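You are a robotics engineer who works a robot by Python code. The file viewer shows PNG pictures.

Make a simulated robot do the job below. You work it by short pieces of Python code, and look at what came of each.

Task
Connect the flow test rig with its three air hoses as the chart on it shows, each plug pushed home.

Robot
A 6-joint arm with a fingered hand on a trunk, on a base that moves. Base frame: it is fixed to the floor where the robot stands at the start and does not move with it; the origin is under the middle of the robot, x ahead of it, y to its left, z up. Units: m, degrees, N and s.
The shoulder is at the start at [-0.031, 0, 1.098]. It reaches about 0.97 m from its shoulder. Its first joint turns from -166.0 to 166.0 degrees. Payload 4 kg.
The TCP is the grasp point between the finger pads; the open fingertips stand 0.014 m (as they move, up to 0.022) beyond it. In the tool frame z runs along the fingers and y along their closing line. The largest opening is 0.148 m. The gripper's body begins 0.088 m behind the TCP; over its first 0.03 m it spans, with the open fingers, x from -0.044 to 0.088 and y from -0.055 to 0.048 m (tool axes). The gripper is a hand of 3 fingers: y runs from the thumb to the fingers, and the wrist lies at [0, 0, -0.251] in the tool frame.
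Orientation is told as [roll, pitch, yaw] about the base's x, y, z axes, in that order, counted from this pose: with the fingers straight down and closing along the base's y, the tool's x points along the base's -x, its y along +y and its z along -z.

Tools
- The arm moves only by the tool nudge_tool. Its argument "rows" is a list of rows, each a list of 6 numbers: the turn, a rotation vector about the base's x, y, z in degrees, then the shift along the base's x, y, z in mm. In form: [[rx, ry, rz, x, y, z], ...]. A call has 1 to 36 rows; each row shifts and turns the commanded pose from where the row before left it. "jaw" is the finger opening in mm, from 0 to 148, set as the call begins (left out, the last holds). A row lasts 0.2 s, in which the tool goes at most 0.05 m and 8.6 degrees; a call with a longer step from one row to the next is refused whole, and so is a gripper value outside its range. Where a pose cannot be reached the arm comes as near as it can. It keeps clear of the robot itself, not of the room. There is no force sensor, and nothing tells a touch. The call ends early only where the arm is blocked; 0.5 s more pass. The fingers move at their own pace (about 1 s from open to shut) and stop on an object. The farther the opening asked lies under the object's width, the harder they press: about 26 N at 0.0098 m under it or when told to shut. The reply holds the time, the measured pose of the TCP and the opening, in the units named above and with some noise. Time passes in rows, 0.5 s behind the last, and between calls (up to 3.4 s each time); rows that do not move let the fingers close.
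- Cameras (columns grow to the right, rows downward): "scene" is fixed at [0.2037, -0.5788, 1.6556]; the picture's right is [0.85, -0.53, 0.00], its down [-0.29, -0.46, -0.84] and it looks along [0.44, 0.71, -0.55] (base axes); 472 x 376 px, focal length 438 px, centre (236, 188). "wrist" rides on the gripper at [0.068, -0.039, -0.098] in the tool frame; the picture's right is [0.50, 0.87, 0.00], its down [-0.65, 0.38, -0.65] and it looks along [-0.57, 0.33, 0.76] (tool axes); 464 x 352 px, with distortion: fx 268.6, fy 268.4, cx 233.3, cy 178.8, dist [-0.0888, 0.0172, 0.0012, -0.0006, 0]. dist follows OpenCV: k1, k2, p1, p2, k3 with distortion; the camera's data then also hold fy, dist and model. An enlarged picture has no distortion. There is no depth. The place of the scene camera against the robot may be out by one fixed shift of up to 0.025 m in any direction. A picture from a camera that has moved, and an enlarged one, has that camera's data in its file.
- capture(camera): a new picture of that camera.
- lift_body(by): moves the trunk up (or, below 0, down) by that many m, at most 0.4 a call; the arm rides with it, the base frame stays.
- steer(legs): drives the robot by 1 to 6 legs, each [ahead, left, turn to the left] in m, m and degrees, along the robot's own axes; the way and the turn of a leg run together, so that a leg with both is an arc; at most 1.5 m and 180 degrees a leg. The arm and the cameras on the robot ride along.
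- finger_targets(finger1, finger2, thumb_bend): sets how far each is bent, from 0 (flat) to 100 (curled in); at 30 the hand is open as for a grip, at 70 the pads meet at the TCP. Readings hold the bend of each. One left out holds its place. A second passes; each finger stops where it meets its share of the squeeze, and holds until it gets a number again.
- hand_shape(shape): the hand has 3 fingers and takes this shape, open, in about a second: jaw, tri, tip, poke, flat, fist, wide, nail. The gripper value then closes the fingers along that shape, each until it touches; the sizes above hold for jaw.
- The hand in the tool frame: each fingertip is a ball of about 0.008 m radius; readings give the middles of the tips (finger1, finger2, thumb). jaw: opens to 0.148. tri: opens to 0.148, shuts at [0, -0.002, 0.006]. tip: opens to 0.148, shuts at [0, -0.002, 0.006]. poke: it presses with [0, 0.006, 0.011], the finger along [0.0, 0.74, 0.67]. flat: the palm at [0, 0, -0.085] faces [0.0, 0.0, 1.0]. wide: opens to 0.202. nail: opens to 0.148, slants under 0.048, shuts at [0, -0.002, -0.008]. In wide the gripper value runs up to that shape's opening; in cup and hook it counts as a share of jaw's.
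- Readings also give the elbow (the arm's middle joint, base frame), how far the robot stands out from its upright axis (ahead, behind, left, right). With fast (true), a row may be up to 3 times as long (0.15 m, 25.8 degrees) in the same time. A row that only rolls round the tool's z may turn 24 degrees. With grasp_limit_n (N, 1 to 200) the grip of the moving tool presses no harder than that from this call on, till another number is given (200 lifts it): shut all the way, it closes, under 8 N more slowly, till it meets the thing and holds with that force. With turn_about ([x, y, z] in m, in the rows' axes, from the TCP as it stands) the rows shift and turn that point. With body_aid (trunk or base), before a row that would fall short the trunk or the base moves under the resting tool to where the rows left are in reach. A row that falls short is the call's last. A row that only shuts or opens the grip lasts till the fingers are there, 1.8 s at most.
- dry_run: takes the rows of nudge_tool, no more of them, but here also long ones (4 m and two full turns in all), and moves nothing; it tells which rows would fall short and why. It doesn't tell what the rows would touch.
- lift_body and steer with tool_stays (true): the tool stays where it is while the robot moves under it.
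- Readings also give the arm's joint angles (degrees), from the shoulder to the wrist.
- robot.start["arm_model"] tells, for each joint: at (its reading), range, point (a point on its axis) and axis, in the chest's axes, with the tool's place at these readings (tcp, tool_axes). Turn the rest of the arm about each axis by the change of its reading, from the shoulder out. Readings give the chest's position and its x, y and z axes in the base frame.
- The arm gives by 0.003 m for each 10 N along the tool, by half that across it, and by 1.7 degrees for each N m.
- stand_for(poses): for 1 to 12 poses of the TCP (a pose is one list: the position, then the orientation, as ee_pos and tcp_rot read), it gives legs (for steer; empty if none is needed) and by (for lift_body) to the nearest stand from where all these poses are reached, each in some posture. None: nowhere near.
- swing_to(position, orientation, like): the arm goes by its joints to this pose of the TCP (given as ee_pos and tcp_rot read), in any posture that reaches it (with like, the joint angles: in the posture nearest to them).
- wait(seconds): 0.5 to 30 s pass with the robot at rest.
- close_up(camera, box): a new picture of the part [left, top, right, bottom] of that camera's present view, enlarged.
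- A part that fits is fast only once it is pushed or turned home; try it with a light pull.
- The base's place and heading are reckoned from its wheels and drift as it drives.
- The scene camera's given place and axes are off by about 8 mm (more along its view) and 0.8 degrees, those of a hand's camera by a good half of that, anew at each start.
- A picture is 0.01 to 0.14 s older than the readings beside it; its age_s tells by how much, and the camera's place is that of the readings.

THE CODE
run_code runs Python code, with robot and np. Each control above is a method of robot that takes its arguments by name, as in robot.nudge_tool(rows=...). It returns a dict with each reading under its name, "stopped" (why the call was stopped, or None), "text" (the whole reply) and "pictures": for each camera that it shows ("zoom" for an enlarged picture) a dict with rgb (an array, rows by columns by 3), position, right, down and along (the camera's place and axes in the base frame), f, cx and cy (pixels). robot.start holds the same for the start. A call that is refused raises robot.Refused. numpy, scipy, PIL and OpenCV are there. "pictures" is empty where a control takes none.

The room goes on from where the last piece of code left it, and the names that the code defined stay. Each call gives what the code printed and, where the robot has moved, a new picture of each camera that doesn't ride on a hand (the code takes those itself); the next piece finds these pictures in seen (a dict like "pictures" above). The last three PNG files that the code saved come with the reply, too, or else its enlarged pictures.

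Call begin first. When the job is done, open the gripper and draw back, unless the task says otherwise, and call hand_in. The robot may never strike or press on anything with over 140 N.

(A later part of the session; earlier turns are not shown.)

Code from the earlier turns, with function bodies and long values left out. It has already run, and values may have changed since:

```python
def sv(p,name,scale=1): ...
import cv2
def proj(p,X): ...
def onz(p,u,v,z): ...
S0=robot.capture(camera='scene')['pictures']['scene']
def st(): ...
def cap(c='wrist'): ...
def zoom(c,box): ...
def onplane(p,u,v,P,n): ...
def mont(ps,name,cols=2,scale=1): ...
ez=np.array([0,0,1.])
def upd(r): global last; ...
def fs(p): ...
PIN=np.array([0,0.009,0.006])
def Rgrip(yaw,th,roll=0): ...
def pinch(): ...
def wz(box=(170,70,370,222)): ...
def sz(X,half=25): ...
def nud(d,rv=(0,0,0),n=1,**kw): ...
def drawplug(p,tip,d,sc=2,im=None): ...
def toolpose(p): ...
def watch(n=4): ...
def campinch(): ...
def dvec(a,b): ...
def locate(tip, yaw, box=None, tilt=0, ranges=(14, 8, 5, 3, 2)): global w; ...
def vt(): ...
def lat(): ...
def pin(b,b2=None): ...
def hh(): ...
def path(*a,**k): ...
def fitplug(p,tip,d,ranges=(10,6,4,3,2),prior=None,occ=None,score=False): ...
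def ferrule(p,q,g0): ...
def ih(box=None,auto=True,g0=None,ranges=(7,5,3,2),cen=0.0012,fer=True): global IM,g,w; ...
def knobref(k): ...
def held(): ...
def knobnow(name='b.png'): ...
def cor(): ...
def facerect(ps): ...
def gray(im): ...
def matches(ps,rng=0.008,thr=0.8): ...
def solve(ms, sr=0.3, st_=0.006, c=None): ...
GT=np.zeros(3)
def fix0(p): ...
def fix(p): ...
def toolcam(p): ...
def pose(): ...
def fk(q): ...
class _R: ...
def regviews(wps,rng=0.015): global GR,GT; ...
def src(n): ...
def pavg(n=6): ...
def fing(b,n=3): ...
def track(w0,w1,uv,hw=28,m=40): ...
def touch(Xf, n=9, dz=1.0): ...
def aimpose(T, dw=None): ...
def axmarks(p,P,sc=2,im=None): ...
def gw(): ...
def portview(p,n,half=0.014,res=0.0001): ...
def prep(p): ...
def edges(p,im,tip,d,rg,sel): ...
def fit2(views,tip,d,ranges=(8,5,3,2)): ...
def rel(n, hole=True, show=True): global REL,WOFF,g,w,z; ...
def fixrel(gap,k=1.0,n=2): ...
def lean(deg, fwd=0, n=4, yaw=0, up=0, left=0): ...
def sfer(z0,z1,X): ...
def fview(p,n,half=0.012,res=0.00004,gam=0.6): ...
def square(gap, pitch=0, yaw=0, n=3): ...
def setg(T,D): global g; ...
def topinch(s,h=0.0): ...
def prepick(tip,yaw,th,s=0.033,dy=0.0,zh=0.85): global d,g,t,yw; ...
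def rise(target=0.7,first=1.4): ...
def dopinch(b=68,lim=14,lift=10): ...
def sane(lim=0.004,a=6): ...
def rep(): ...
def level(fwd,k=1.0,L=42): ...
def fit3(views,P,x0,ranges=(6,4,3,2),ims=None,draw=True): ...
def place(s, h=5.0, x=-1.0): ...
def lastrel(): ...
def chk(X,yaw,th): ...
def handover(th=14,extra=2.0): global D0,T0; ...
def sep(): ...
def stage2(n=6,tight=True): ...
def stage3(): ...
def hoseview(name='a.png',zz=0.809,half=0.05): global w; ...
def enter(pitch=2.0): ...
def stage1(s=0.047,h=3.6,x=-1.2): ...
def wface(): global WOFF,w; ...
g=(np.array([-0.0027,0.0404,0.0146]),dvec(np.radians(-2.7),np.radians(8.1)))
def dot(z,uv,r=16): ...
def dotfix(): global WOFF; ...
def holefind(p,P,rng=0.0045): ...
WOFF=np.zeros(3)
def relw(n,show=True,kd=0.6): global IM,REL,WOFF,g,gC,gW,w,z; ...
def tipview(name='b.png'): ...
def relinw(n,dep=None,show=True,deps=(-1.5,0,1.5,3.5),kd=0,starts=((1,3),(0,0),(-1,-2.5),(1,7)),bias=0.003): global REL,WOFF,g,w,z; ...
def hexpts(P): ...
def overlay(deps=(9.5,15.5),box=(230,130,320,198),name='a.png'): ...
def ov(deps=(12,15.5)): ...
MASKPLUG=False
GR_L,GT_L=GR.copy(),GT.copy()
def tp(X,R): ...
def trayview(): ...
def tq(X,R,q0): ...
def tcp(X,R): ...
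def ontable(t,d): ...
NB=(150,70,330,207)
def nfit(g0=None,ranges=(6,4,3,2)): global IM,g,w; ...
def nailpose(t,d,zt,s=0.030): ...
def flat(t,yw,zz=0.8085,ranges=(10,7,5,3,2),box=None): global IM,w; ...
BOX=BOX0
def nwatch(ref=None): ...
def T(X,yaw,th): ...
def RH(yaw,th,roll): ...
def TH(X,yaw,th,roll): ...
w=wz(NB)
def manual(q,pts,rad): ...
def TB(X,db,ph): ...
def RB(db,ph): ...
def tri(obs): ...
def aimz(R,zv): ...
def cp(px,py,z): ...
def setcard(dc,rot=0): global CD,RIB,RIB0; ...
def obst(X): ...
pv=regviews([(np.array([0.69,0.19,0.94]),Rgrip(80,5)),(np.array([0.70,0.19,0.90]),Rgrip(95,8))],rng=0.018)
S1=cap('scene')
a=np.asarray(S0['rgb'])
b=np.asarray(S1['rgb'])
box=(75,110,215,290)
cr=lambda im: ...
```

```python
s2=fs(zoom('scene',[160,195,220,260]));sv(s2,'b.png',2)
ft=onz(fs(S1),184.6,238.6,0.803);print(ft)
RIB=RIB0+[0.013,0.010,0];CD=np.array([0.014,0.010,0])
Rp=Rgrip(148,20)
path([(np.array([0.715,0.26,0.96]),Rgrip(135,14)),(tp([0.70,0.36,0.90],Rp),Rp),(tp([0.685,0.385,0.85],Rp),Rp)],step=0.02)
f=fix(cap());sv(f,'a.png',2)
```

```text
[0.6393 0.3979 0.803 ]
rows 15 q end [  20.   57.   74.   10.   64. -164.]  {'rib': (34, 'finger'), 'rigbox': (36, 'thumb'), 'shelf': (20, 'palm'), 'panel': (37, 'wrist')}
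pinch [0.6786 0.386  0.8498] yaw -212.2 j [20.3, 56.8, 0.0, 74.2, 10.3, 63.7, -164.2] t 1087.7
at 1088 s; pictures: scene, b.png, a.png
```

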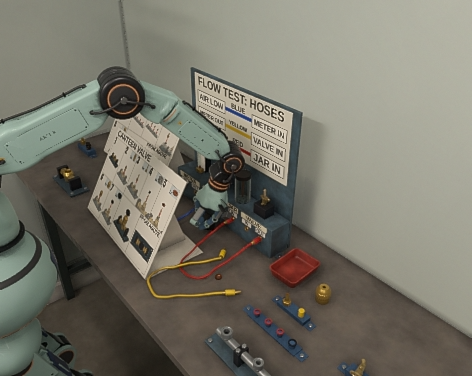

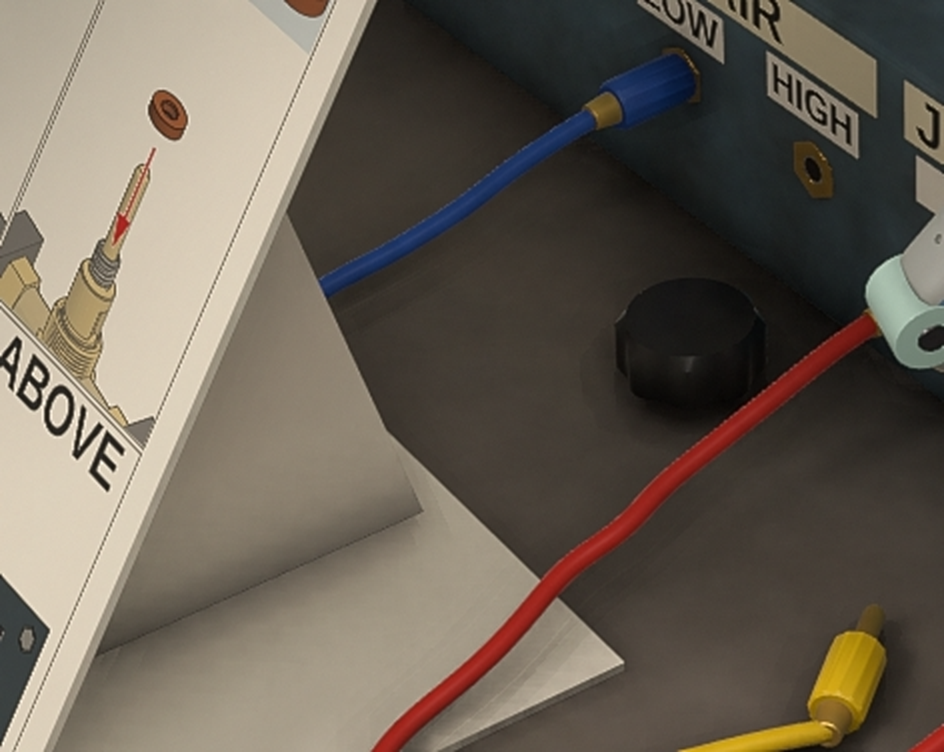

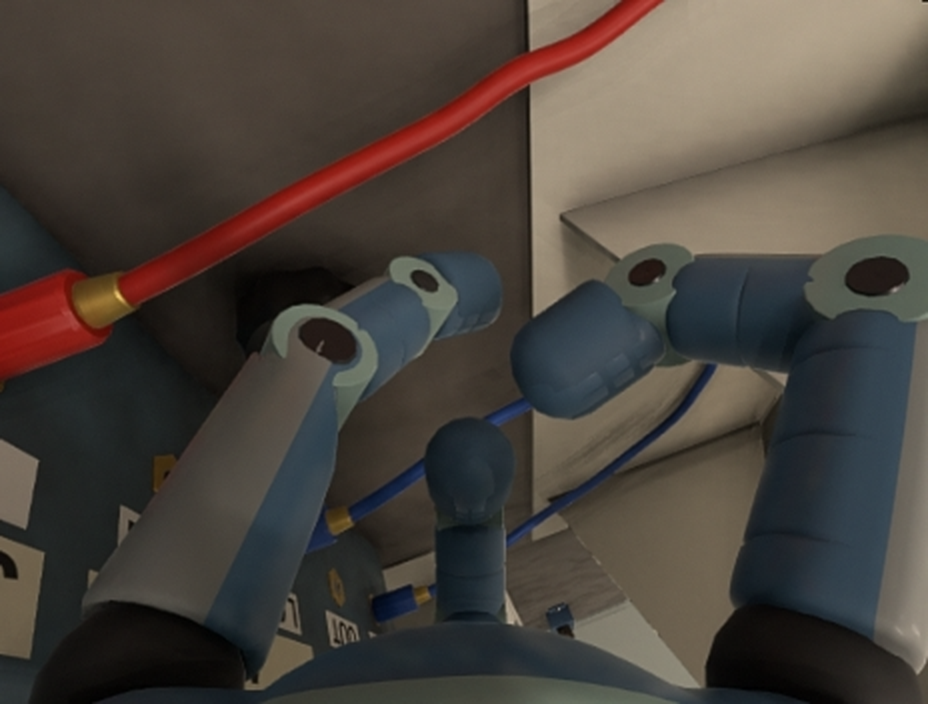

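```python
ft=tri([(f,(280.5,108)),(s2,(211,255.5))]);e2=onplane(s2,144,107,ft,np.array([0,1.,0]));print(ft,e2)
zc=0.828;E_=ft+(e2-ft)*(zc-ft[2])/(e2[2]-ft[2]);print(E_)
path([(tp(E_+[0.03,0,0.005],Rp),Rp),(tp(E_+[0.013,0,0],Rp),Rp)],step=0.008)
w0=wz((200,70,360,191));c0=fs(zoom('scene',[140,170,220,290]))
nud([-8,0,0],n=4);w1=wz((200,70,360,191));c1=fs(zoom('scene',[140,170,220,290]))
def cardshift(c1):
    out=[]
    for X in ([0.60,0.335,1.0],[0.50,0.345,0.845]):
        uv=proj(c0,X);dl,sc=track(c0,c1,uv,hw=25,m=30);out.append(((onz(c0,*(uv+dl),X[2])-onz(c0,*uv,X[2]))*1e3).round(1)[:2])
    print('card moved',out)
cardshift(c1);mont([w0,w1,c0,c1],'a.png',scale=1.3)
```

```text
[0.6416 0.3966 0.802 ] [0.611  0.3966 0.9102]
[0.6342 0.3966 0.828 ]
rows 7 q end [  20.   55.   84.   11.   56. -166.]  {'rib': (-1, 'tip'), 'rigbox': (40, 'thumb'), 'shelf': (31, 'neck'), 'table': (22, 'tip')}
NOT RUN
Traceback (most recent call last):
  File "code305", line 3, in <module>
    path([(tp(E_+[0.03,0,0.005],Rp),Rp),(tp(E_+[0.013,0,0],Rp),Rp)],step=0.008)
    ~~~~^^^^^^^^^^^^^^^^^^^^^^^^^^^^^^^^^^^^^^^^^^^^^^^^^^^^^^^^^^^^^^^^^^^^^^^
  File "code64", line 4, in path
    if r is None: raise RuntimeError('path refused by my check')
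                  ^^^^^^^^^^^^^^^^^^^^^^^^^^^^^^^^^^^^^^^^^^^^^^
RuntimeError: path refused by my check
at 1088 s; pictures: none, as the robot has not moved
```

```python
path([(tp(E_+[0.035,0,0.008],Rp),Rp),(tp(E_+[0.024,0,0],Rp),Rp)],step=0.008)
w0=wz((200,70,360,191));c0=fs(zoom('scene',[140,170,220,290]))
nud([-18,0,0],n=7);w1=wz((200,70,360,191));c1=fs(zoom('scene',[140,170,220,290]))
def cardshift(c1):
    out=[]
    for X in ([0.59,0.335,1.0],[0.50,0.345,0.845]):
        uv=proj(c0,X)
        try: dl,sc=track(c0,c1,uv,hw=20,m=25);out.append(((onz(c0,*(uv+dl),X[2])-onz(c0,*uv,X[2]))*1e3).round(1)[:2])
        except Exception as e: out.append(uv)
    print('card moved',out)
cardshift(c1);mont([w0,w1,c0,c1],'a.png',scale=1.3)
```

```text
rows 5 q end [  19.   56.   81.   11.   57. -165.]  {'rib': (3, 'tip'), 'rigbox': (39, 'thumb'), 'shelf': (31, 'neck'), 'table': (22, 'tip')}
NOT RUN
Traceback (most recent call last):
  File "code306", line 1, in <module>
    path([(tp(E_+[0.035,0,0.008],Rp),Rp),(tp(E_+[0.024,0,0],Rp),Rp)],step=0.008)
    ~~~~^^^^^^^^^^^^^^^^^^^^^^^^^^^^^^^^^^^^^^^^^^^^^^^^^^^^^^^^^^^^^^^^^^^^^^^^
  File "code64", line 4, in path
    if r is None: raise RuntimeError('path refused by my check')
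                  ^^^^^^^^^^^^^^^^^^^^^^^^^^^^^^^^^^^^^^^^^^^^^^
RuntimeError: path refused by my check
at 1088 s; pictures: none, as the robot has not moved
```

```python
path([(tp(E_+[0.035,0,0.008],Rp),Rp),(tp(E_+[0.022,0,0],Rp),Rp)],step=0.008,check=False)
w0=wz((200,70,360,191));c0=fs(zoom('scene',[140,170,220,290]))
nud([-16,0,0],n=7);w1=wz((200,70,360,191));c1=fs(zoom('scene',[140,170,220,290]))
def cardshift(c1):
    out=[]
    for X in ([0.59,0.335,1.0],[0.50,0.345,0.845]):
        uv=proj(c0,X)
        try: dl,sc=track(c0,c1,uv,hw=20,m=25);out.append(((onz(c0,*(uv+dl),X[2])-onz(c0,*uv,X[2]))*1e3).round(1)[:2])
        except Exception as e: out.append(uv)
    print('card moved',out)
cardshift(c1);mont([w0,w1,c0,c1],'a.png',scale=1.3)
```

```text
pinch [0.6526 0.3979 0.8281] yaw -212.3 j [19.6, 55.5, 0.0, 81.9, 11.0, 56.9, -164.9] t 1089.2
card moved [array([-0.,  0.]), array([ 0., -0.])]
at 1091 s; pictures: scene, a.png
```

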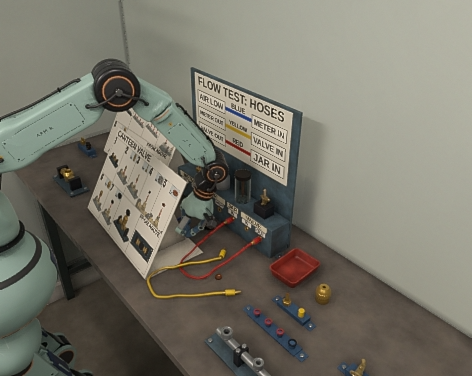

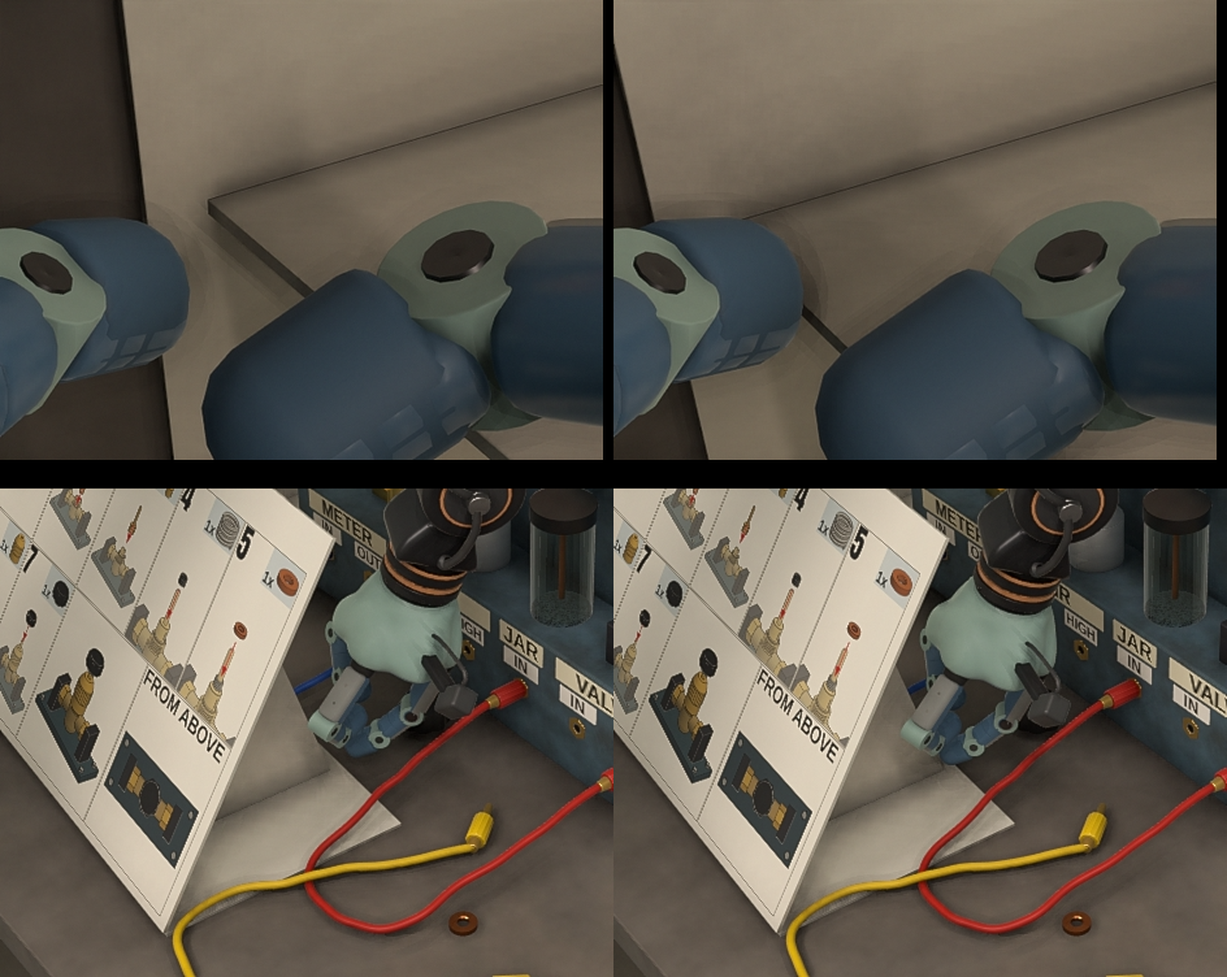

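```python
nud([-10,-2,0],n=6);w1=wz((200,70,360,191));c1=fs(zoom('scene',[140,170,220,290]))
cardshift(c1);mont([w1,c1],'a.png',scale=1.3)
```

```text
card moved [array([-3.6,  0.2]), array([-3.4,  0.8])]
at 1093 s; pictures: scene, a.png
```

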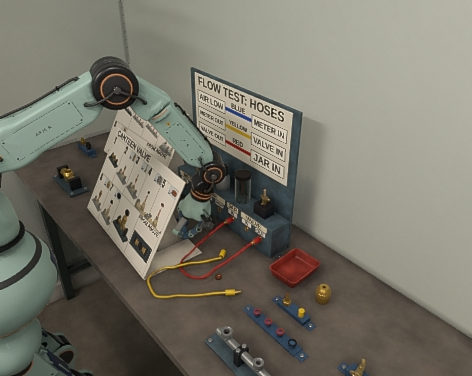

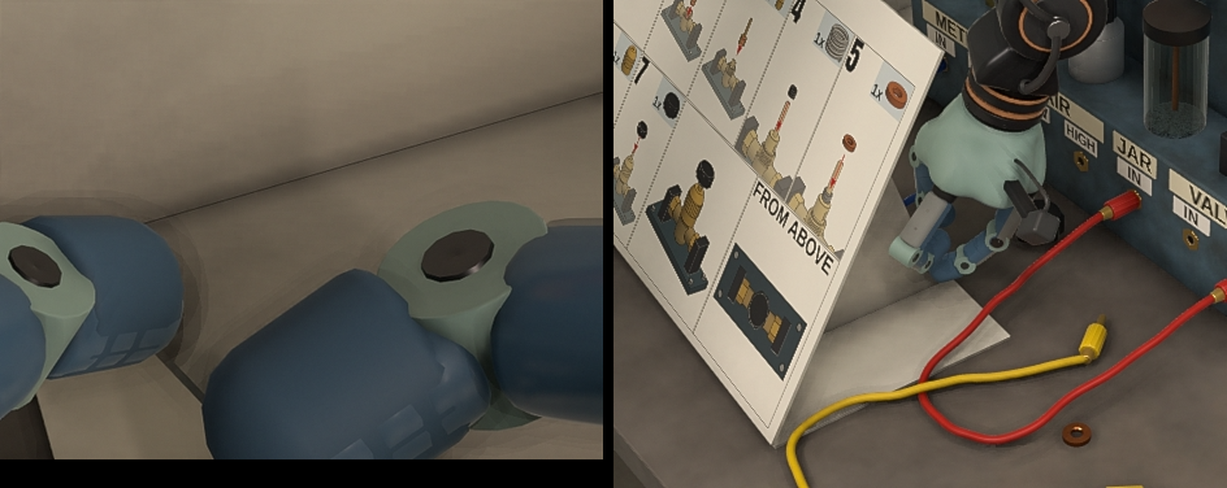

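```python
nud([-11,-4,0],n=6);c1=fs(zoom('scene',[140,170,220,290]));cardshift(c1)
nud([25,0,8],n=4);nud([25,-8,40],n=3)
c1=fs(zoom('scene',[140,170,220,290]));cardshift(c1);mont([c0,c1],'a.png',scale=1.3)
```

```text
card moved [array([-4.7,  0.1]), array([-3.6,  1.4])]
card moved [array([-3.2,  1.1]), array([-3.6,  1.4])]
at 1096 s; pictures: scene, a.png
```

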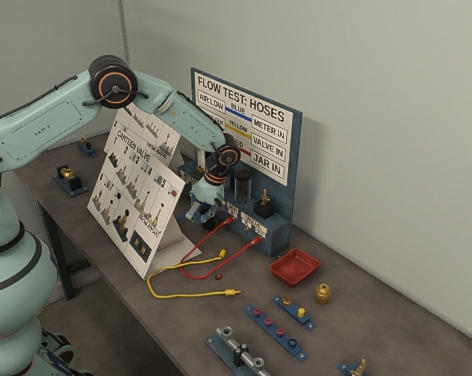

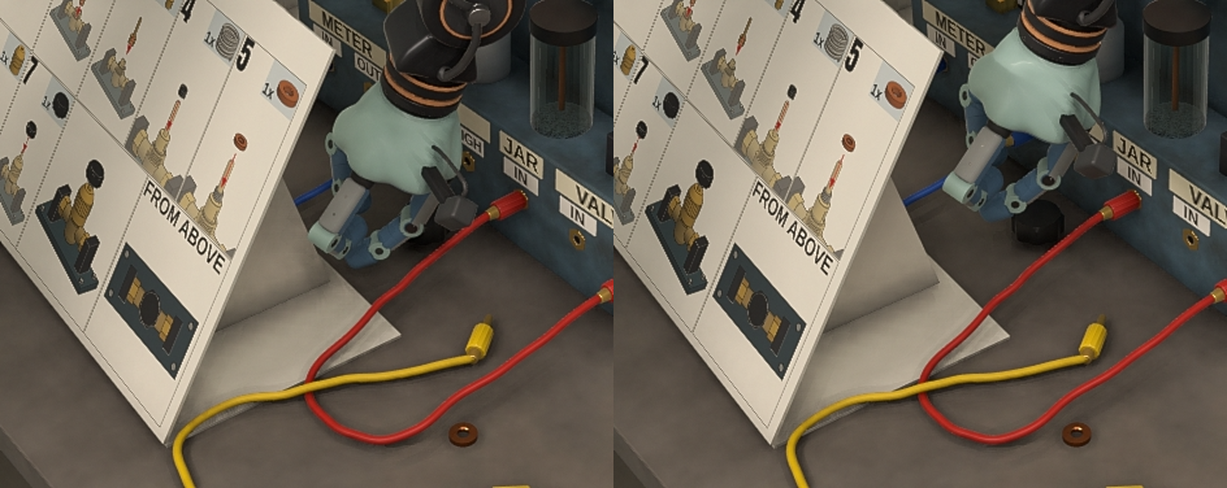

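```python
E2=E_+[-0.0035,0.002,0]
path([(tp(E2+[0.035,0,0.012],Rp),Rp),(tp(E2+[0.008,0,0],Rp),Rp)],step=0.008,check=False)
Is=[]
for k in range(4):
    nud([-4.5,0,0],n=3);Is.append(wz((190,90,310,181)));cardshift(fs(zoom('scene',[140,170,220,290])));print((vt()[2]*1e3).round(1),pinch())
mont(Is,'a.png',scale=1.3)
```

```text
pinch [0.6357 0.3999 0.829 ] yaw -211.7 j [19.8, 53.5, 0.0, 86.6, 11.7, 54.1, -166.5] t 1098.5
card moved [array([-4.3,  0.9]), array([-4.1,  1.5])]
[0.6 0.5 5.5] [0.6314 0.3991 0.8294]
card moved [array([-7.8,  1.4]), array([-7.7,  2.6])]
[ 1.1 -1.2  6.5] [0.6257 0.3985 0.8286]
card moved [array([-14.9,   2. ]), array([-14.3,   4.7])]
[ 0.1 -0.6  6.2] [0.6216 0.3989 0.8292]
card moved [array([-19.1,   3. ]), array([-18.7,   6.3])]
[ 0.1 -0.6  6.2] [0.6168 0.3988 0.8286]
at 1102 s; pictures: scene, a.png
```

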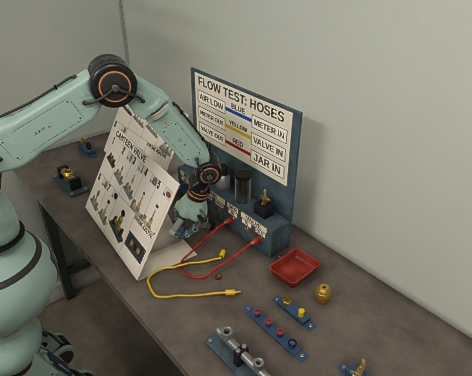

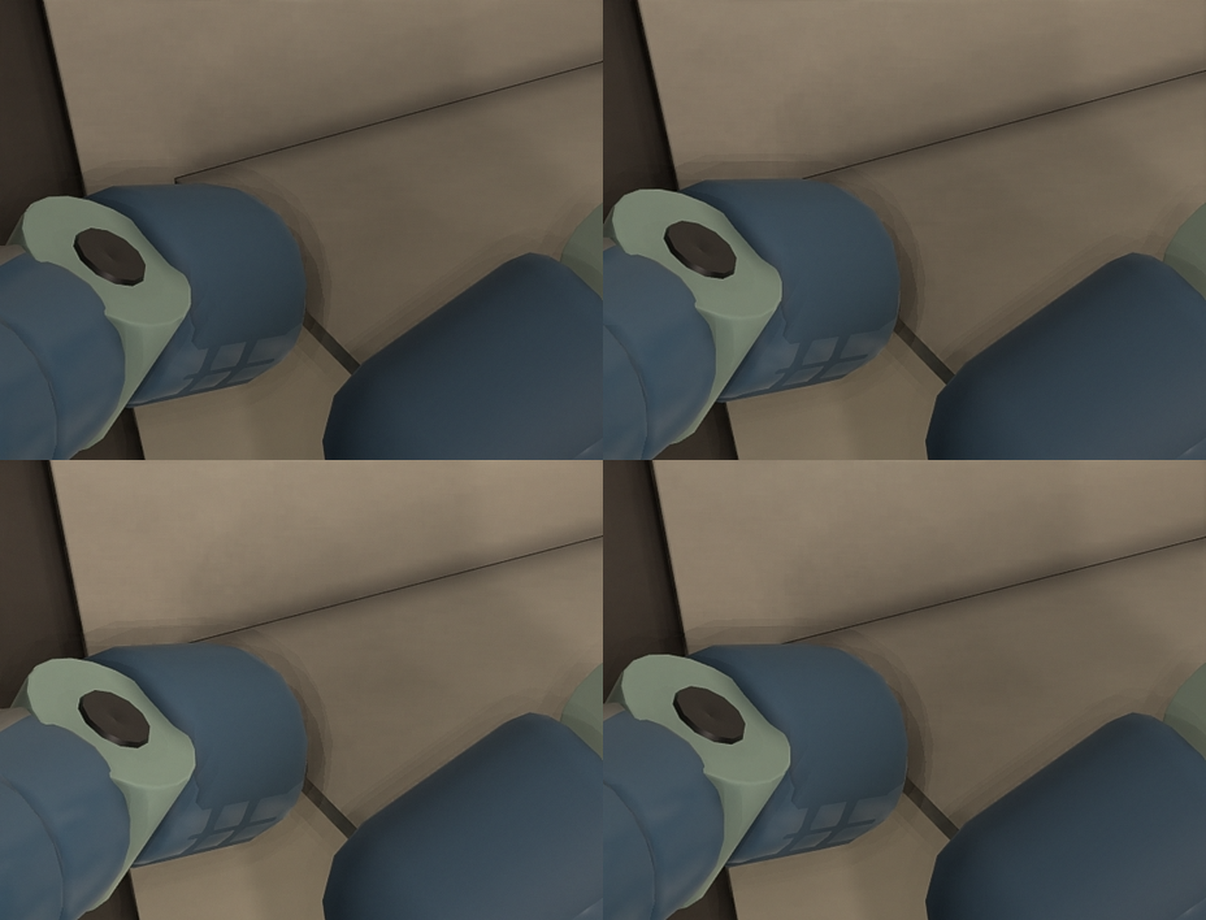

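```python
nud([35,0,10],n=4);nud([30,-8,45],n=3)
CD=np.array([-0.002,0.013,0]);RIB=RIB0+[-0.002,0.014,0]
path([(np.array([0.715,0.27,0.95]),Rgrip(135,14)),(np.array([0.705,0.21,0.95]),Rgrip(90,6)),(np.array([0.705,0.22,0.93]),Rgrip(47,6))],step=0.025,astep=8)
upd(robot.hand_shape(shape='tip'));nud([0,0,0],n=3,jaw=70,grasp_limit_n=14)
upd(robot.finger_targets(thumb_bend=100));fing(60)
t,d,yw,im=locate([0.722,0.293,0.807],46);sv({'rgb':im},'a.png')
X=t-0.033*d
for th in (3,6,9): chk([X[0],X[1],0.809],yw,th)
```

```text
rows 18 q end [ 36.  43.  85.  12.  46. -81.]  {'shelf': (31, 'palm')}
pinch [0.7092 0.2203 0.9306] yaw 47.0 j [35.7, 43.3, 0.0, 84.9, 11.6, 46.2, -80.2] t 1108.3
pin 60 60 [60.0, 60.0, 100.0] L r26.8 l-0.0 z6.0 | R r26.5 l-0.9 z5.2 | sep 46.6 1114.1
tip [0.7217 0.2936 0.8065] yaw 45.0 tilt -1.6 e 48.49
(array([0.698, 0.27 , 0.809]), np.float64(44.99581912561775), 3) q [ 30.  53.  89.  10.  33. -73.] ok {'card': (38, 'fore'), 'rigbox': (51, 'finger'), 'table': (2, 'tip')}
(array([0.698, 0.27 , 0.809]), np.float64(44.99581912561775), 6) q [ 31.  53.  90.  16.  31. -79.] ok {'card': (38, 'fore'), 'rigbox': (53, 'finger'), 'table': (2, 'tip')}
(array([0.698, 0.27 , 0.809]), np.float64(44.99581912561775), 9) q [ 32.  53.  91.  23.  30. -86.] ok {'card': (39, 'fore'), 'rigbox': (55, 'finger'), 'table': (2, 'tip')}
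at 1114 s; pictures: scene, a.png
```

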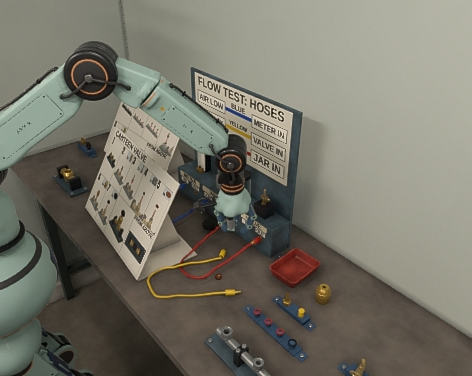

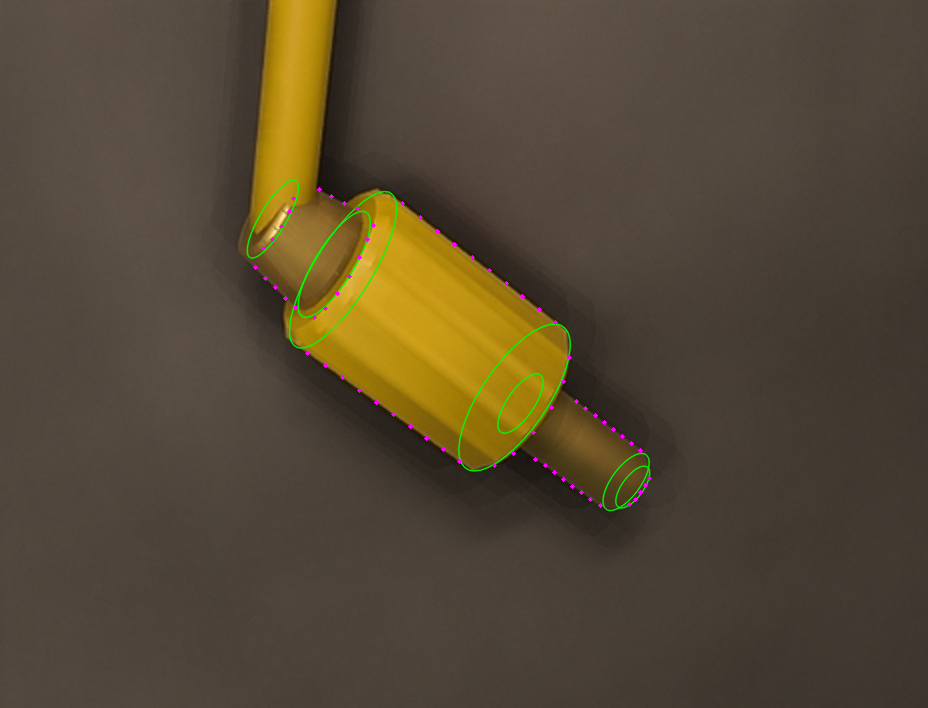

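```python
_ih=ih
def ih(*a,**k):
    k.setdefault('fer',False);return _ih(*a,**k)
def hover(t,d,th,s=0.033,zs=(0.86,0.832)):
    global g
    yw=np.degrees(np.arctan2(d[1],d[0]));X=t-s*d
    path([([X[0],X[1],z_],Rgrip(yw,th)) for z_ in zs],step=0.015)
    p,R=toolpose(fix(cap()));g=(R.T@(t-p),R.T@d)
fing(63);hover(t,d,9)
t,d,yw=flat(t,yw,zz=0.8080,box=(190,100,340,214));I1=IM
hover(t,d,9,zs=(0.8165,))
ih(auto=False,cen=None);print(hh());mont([I1,IM],'a.png',scale=0.8)
```

```text
pin 63 63 [63.0, 63.0, 100.0] L r21.2 l0.5 z6.3 | R r20.9 l0.4 z6.3 | sep 36.5 1115.4
rows 8 q end [ 32.  50.  92.  22.  32. -85.]  {'card': (32, 'cam'), 'table': (25, 'tip')}
pinch [0.6965 0.2695 0.8315] yaw 44.9 j [32.5, 50.1, 0.0, 92.3, 21.3, 31.9, -85.1] t 1117.4
tip [0.72   0.2943 0.808 ] yaw 45.3 score 29 in hand [ 0.7 12.3 29.5]
rows 2 q end [ 32.  52.  92.  23.  30. -86.]  {'table': (9, 'tip')}
pinch [0.6962 0.2703 0.8161] yaw 45.0 j [32.2, 51.6, 0.0, 92.4, 22.5, 30.0, -86.2] t 1118.2
tip [-0.2 41.4 20.9] yaw 0.0 th 9.6 from tip 34.5 axis-pin [-0.2 -1.6  9.2] score 42
h 9.2 s 32.9
at 1118 s; pictures: scene, a.png
```

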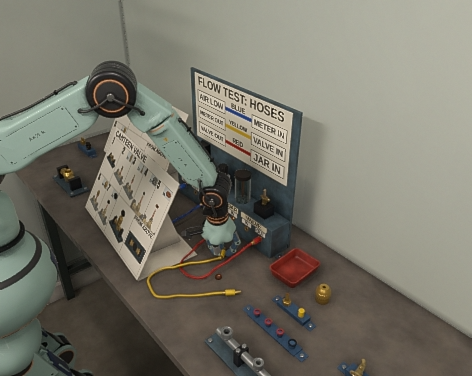

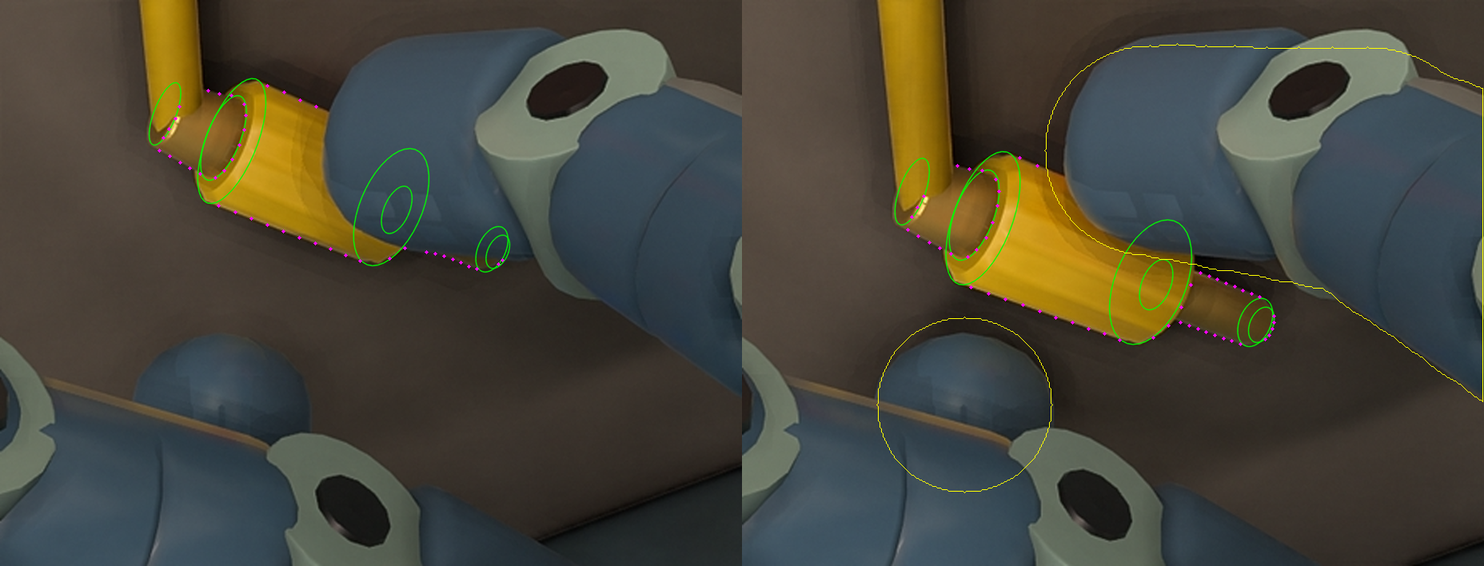

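```python
def gshift(dv):
    global g
    p,R=pose();nud(dv,n=2);g=(g[0]-R.T@np.array(dv)/1000,g[1])
p,R=pose();gshift(2.0*d-1.0*R[:,0]-3.5*ez);ih(auto=False,cen=None)
p,R=toolpose(w);lost=touch(p+R@(g[0]-0.044*g[1]),dz=1.2);ih(auto=True,cen=None);print(hh(),lat(),lost);I1=IM
sv({'rgb':IM},'a.png')
```

```text
tip [-0.7 40.7 18.2] yaw -0.6 th 10.5 from tip 33.4 axis-pin [-0.4 -1.1  6.1] score 38
  step 0 moved 1.03 side 0.06 sc 0.98 [0.6987 0.2722 0.8113]
  step 1 moved 1.16 side -0.02 sc 0.98 [0.6989 0.2731 0.8117]
  step 2 moved 0.43 side 0.10 sc 0.99 [0.6989 0.2732 0.8112]
tip [-0.2 40.4 14.5] yaw 0.2 th 9.4 from tip 32.4 axis-pin [-0.3 -0.5  3.3] score 36
h 3.2 s 30.9 L r21.2 l0.5 z6.3 | R r20.9 l0.4 z6.3 | sep 36.5 0.9781789087856928
at 1120 s; pictures: scene, a.png
```

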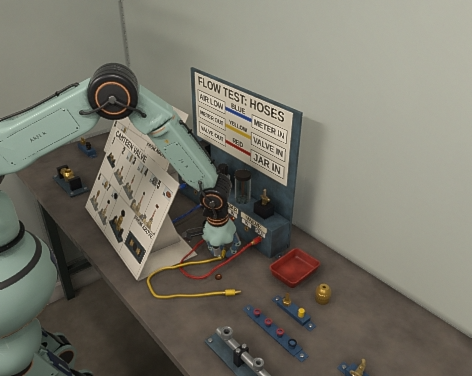

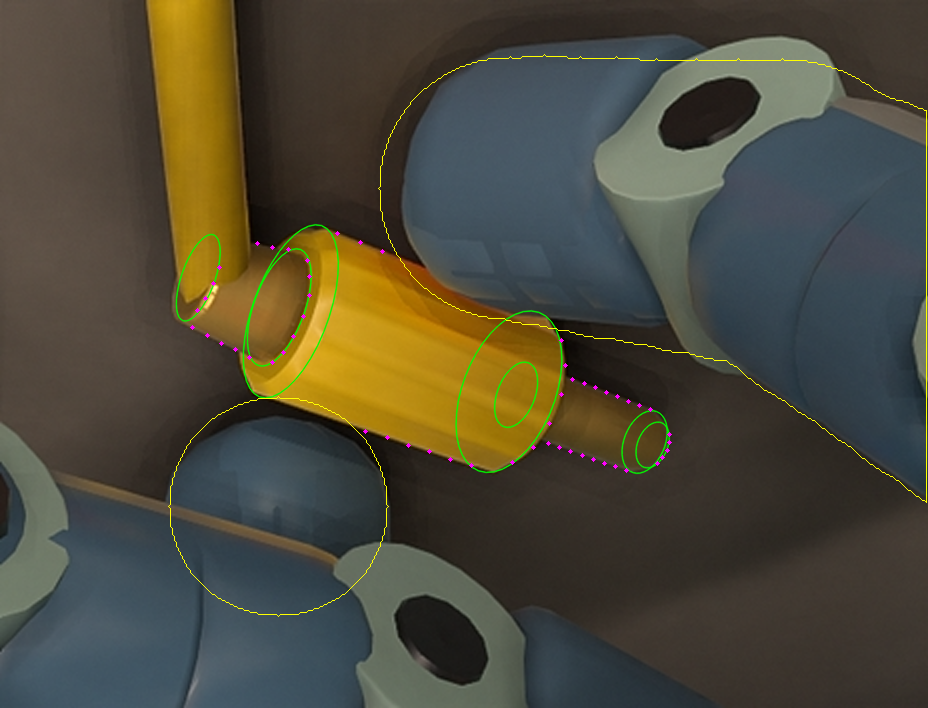

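```python
p,R=toolpose(w);lost=touch(p+R@(g[0]-0.044*g[1]),dz=0.8,n=3);ih(auto=False,cen=None);print(hh(),lost)
rise(0.8,2.2);nud([0,0,0],grasp_limit_n=14)
pin(65.5);ih(cen=None);print(hh());I1=IM
if abs(np.degrees(np.arctan2(g[1][0],g[1][1])))<6:
    pin(68);watch(1);ih();print('   ',hh())
    nud([0,0,10],n=3);watch(2);ih();print('   ',hh(),campinch())
mont([I1,IM],'a.png',scale=0.8)
```

```text
step 0 moved -0.54 side -0.82 sc 0.99 [0.6987 0.2714 0.8093]
tip [ 0.2 40.7 15.1] yaw -0.6 th 10.6 from tip 32.9 axis-pin [ 0.5 -0.6  3. ] score 36
h 3.2 s 31.6 1.3423673294733807
  risen 0.28
  risen 0.32
  risen 1.39
  risen 0.33
pin 65.5 65.5 [65.0, 65.0, 100.0] L r17.6 l0.6 z6.4 | R r17.7 l-0.2 z6.3 | sep 30.9 1124.4
tip [ 0.1 40.6 15.4] yaw -0.9 th 10.8 from tip 32.8 axis-pin [ 0.6 -0.6  3.3] score 35
h 2.9 s 33.2
pin 68 68 [66.0, 66.0, 100.0] L r15.5 l-0.2 z7.6 | R r13.2 l-1.3 z8.3 | sep 25.5 1125.6
   1126.1 L r15.5 l-0.2 z7.6 | R r13.7 l-0.3 z6.7 | sep 25.3 [66.0, 66.0, 100.0]
tip [-1.  39.  20.1] yaw -2.9 th 16.1 from tip 32.7 axis-pin [ 0.6 -1.4  5. ] score 23
    h 3.5 s 34.1
   1127.6 L r16.6 l2.9 z9.5 | R r11.3 l-0.6 z4.6 | sep 26.4 [64.0, 69.0, 100.0]
   1128.1 L r16.6 l2.9 z9.5 | R r11.3 l-0.6 z4.6 | sep 26.4 [64.0, 69.0, 100.0]
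tip [-4.  38.8 21.5] yaw -4.7 th 15.0 from tip 33.0 axis-pin [-1.4 -2.   7. ] score 14
    h 5.1 s 36.4 [0.6987 0.2717 0.821 ]
at 1128 s; pictures: scene, a.png
```

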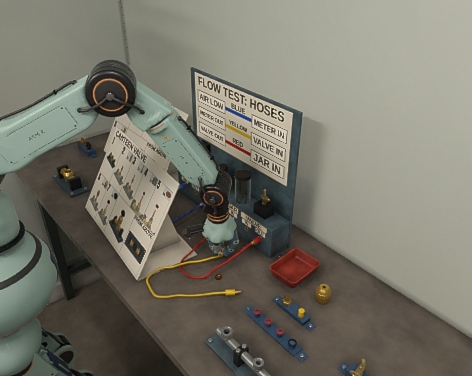

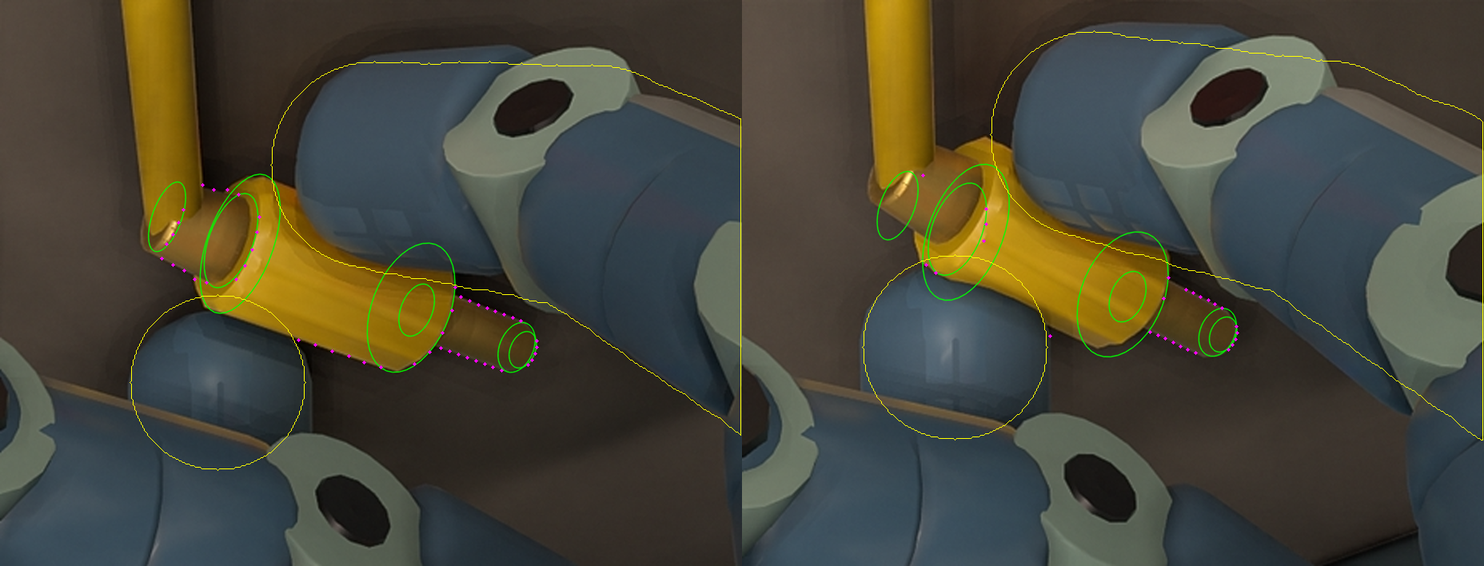

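```python
d_=dvec(np.radians(-14),np.radians(14));g=(PIN+[0.002,-0.003,0.005]+0.034*d_,d_)
ih(cen=0.003,ranges=(9,6,4,3,2));print(hh(),lat());p,R=toolpose(w);z=sz(p+R@PIN,18)
mont([IM,drawplug(z,p+R@g[0],R@g[1])],'a.png',scale=0.8)
```

```text
tip [-2.4 36.7 18. ] yaw -8.4 th 13.3 from tip 29.7 axis-pin [ 1.8 -1.   5.2] score 32
h 3.3 s 33.3 L r16.6 l2.9 z9.5 | R r11.3 l-0.6 z4.6 | sep 26.4
at 1128 s; pictures: a.png
```

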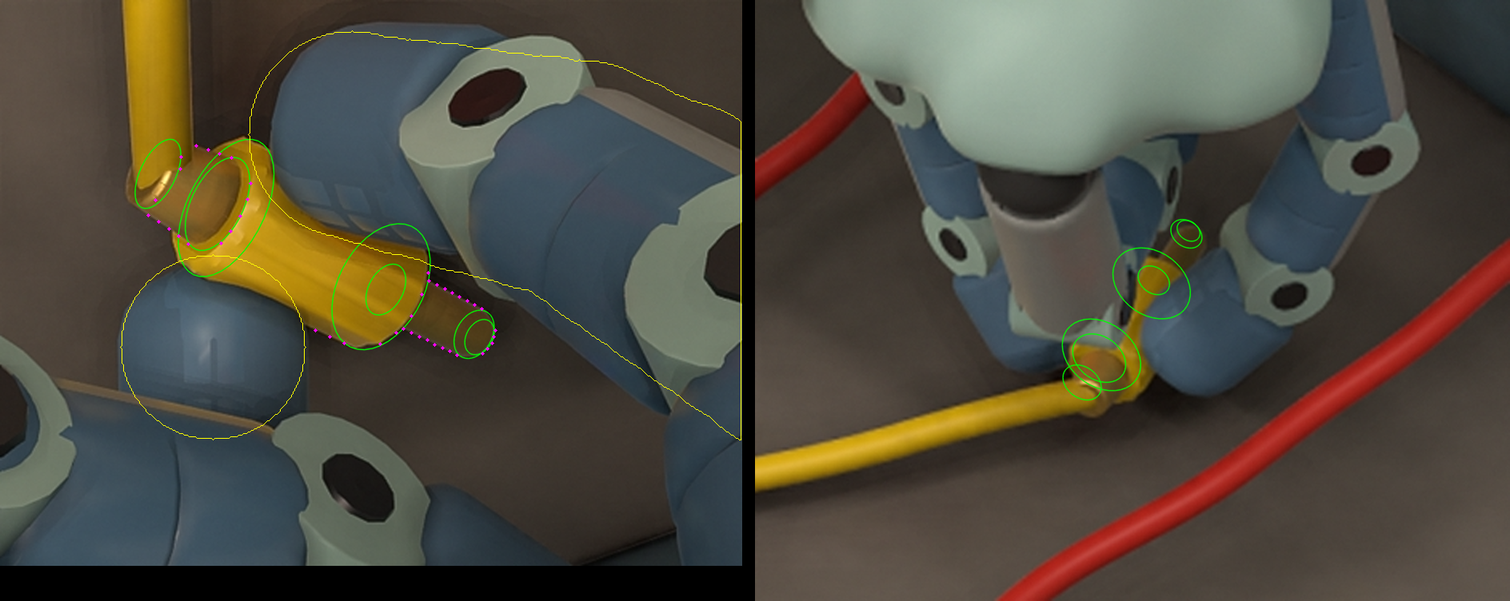

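```python
PN='VI'
p0=pinch();path([([p0[0]+0.004,p0[1]+0.005,0.824],Rgrip(16,11))],step=0.008,astep=5);ih(cen=0.003,ranges=(9,6,4,3,2));print(hh(),lat());I1=IM
path([([0.745,0.285,0.832],Rgrip(16,11))],step=0.008,astep=5);ih(cen=0.003,ranges=(9,6,4,3,2));print(hh(),lat())
mont([I1,IM],'a.png',scale=0.8)
```

```text
rows 6 q end [ 30.  49.  98.  25.  22. -59.]  {'card': (30, 'fore'), 'table': (14, 'tip')}
pinch [0.7014 0.2767 0.8241] yaw 15.9 j [30.4, 48.9, 0.0, 97.9, 25.4, 21.6, -58.9] t 1129.6
tip [-1.3 35.5 16.3] yaw -8.0 th 12.7 from tip 28.0 axis-pin [ 2.5 -0.6  4.2] score 29
h 2.1 s 31.6 L r16.6 l2.9 z9.5 | R r10.1 l0.3 z5.0 | sep 24.8
rows 6 q end [ 28.  51.  89.  19.  27. -50.]  {'card': (31, 'fore'), 'rigbox': (28, 'finger'), 'table': (18, 'tip')}
pinch [0.7462 0.285  0.8321] yaw 16.0 j [28.1, 51.3, 0.0, 89.1, 19.2, 27.0, -50.1] t 1131.3
tip [-1.5 35.7 16.6] yaw -7.8 th 12.2 from tip 28.3 axis-pin [ 2.3 -0.7  4.6] score 37
h 2.6 s 31.9 L r16.6 l2.9 z9.5 | R r10.1 l0.3 z5.0 | sep 24.8
at 1131 s; pictures: scene, a.png
```

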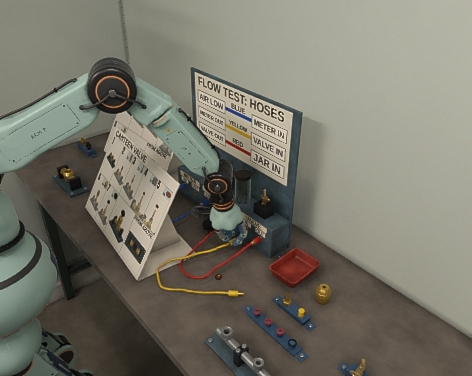

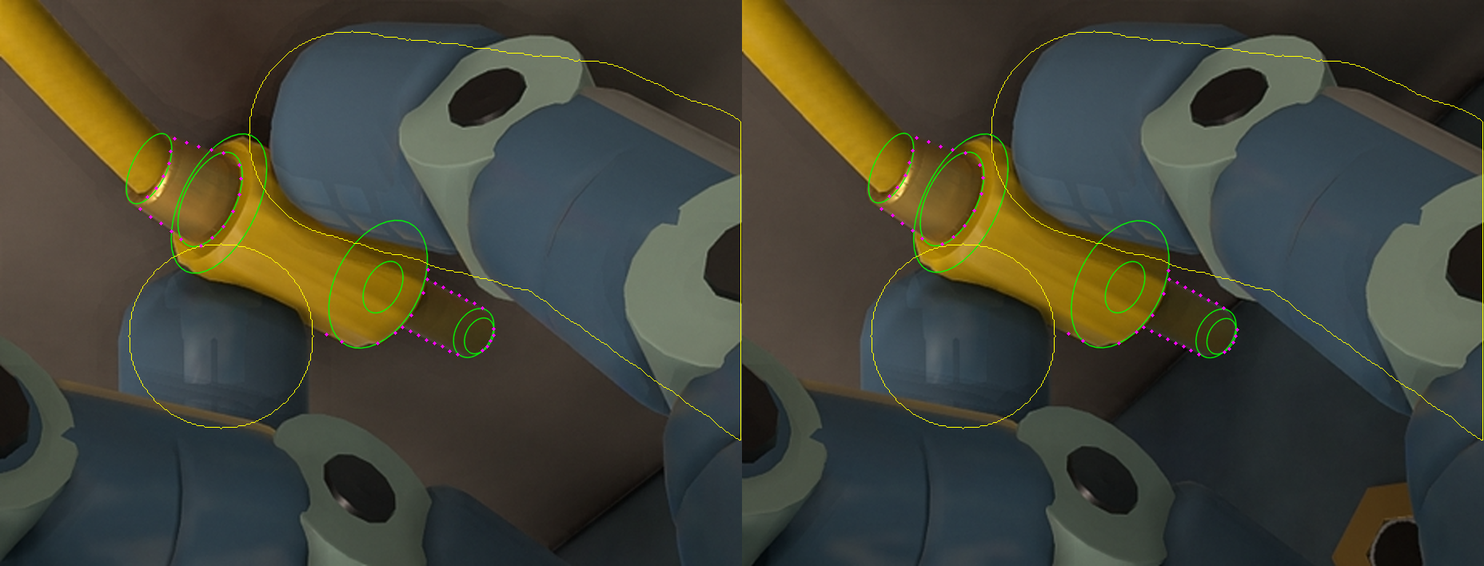

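```python
import inspect
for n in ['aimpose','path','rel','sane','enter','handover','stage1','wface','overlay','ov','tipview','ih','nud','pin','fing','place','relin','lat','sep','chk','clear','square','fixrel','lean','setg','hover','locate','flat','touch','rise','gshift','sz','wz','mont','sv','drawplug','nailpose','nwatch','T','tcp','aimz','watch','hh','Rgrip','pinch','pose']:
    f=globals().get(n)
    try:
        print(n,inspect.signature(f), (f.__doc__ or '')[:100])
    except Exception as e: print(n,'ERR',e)
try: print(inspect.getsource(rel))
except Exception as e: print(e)
print(PN,g if 'g' in globals() else None)
print(pinch(),sep())
```

```text
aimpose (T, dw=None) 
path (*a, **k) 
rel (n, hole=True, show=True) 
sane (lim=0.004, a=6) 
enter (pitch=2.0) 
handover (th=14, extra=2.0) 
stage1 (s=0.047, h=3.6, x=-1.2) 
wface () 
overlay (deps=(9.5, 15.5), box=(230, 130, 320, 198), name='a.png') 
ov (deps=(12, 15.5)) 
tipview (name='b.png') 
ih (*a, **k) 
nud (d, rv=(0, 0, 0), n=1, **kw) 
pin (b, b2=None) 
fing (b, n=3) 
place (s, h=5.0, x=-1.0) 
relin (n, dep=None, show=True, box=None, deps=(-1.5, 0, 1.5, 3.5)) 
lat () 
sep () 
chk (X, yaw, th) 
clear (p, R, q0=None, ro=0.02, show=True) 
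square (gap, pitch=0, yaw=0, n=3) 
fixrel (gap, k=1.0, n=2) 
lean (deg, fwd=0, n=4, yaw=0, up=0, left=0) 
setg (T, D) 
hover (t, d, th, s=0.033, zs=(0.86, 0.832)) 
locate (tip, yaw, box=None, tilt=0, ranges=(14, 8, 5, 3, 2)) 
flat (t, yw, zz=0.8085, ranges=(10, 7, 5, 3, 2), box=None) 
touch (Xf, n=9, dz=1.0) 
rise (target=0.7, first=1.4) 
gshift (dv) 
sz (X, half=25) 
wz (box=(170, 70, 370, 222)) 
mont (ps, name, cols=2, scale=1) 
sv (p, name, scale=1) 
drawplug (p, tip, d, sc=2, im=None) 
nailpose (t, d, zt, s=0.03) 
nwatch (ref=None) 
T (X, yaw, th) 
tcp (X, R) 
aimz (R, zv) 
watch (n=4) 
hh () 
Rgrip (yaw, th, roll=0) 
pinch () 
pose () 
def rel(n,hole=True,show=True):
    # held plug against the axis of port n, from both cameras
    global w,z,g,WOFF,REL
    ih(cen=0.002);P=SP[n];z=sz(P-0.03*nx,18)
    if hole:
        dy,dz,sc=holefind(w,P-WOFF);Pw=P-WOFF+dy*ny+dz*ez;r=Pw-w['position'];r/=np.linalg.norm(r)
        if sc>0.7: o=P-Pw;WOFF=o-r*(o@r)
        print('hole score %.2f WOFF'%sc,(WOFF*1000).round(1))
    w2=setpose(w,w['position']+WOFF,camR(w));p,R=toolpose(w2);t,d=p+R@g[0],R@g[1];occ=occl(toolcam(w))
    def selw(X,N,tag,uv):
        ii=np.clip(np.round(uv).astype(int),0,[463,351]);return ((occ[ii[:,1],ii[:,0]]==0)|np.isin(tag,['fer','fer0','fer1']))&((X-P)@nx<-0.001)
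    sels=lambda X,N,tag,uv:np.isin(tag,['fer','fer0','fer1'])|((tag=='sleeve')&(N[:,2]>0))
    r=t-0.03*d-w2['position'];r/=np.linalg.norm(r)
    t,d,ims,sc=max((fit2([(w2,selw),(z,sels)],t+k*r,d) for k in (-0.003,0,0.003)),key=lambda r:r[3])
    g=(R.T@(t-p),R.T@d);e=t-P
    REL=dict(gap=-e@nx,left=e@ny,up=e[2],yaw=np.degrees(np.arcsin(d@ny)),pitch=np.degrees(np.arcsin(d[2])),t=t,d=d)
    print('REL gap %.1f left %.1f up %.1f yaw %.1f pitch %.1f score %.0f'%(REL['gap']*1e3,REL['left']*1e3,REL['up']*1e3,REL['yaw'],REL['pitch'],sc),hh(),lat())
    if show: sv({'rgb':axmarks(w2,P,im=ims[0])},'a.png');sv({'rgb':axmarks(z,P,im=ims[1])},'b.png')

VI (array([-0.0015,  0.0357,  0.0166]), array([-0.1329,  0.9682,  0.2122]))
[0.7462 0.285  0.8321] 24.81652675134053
at 1131 s; pictures: none, as the robot has not moved
```

```python
print(BOX,NB,PIN,WOFF,MASKPLUG)
sv(fs(cap('scene')),'a.png',2);sv(cap(),'b.png',2)
```

```text
(190, 100, 340, 214) (150, 70, 330, 207) [0.    0.009 0.006] [-0.0009 -0.0008 -0.0006] False
at 1131 s; pictures: a.png, b.png
```

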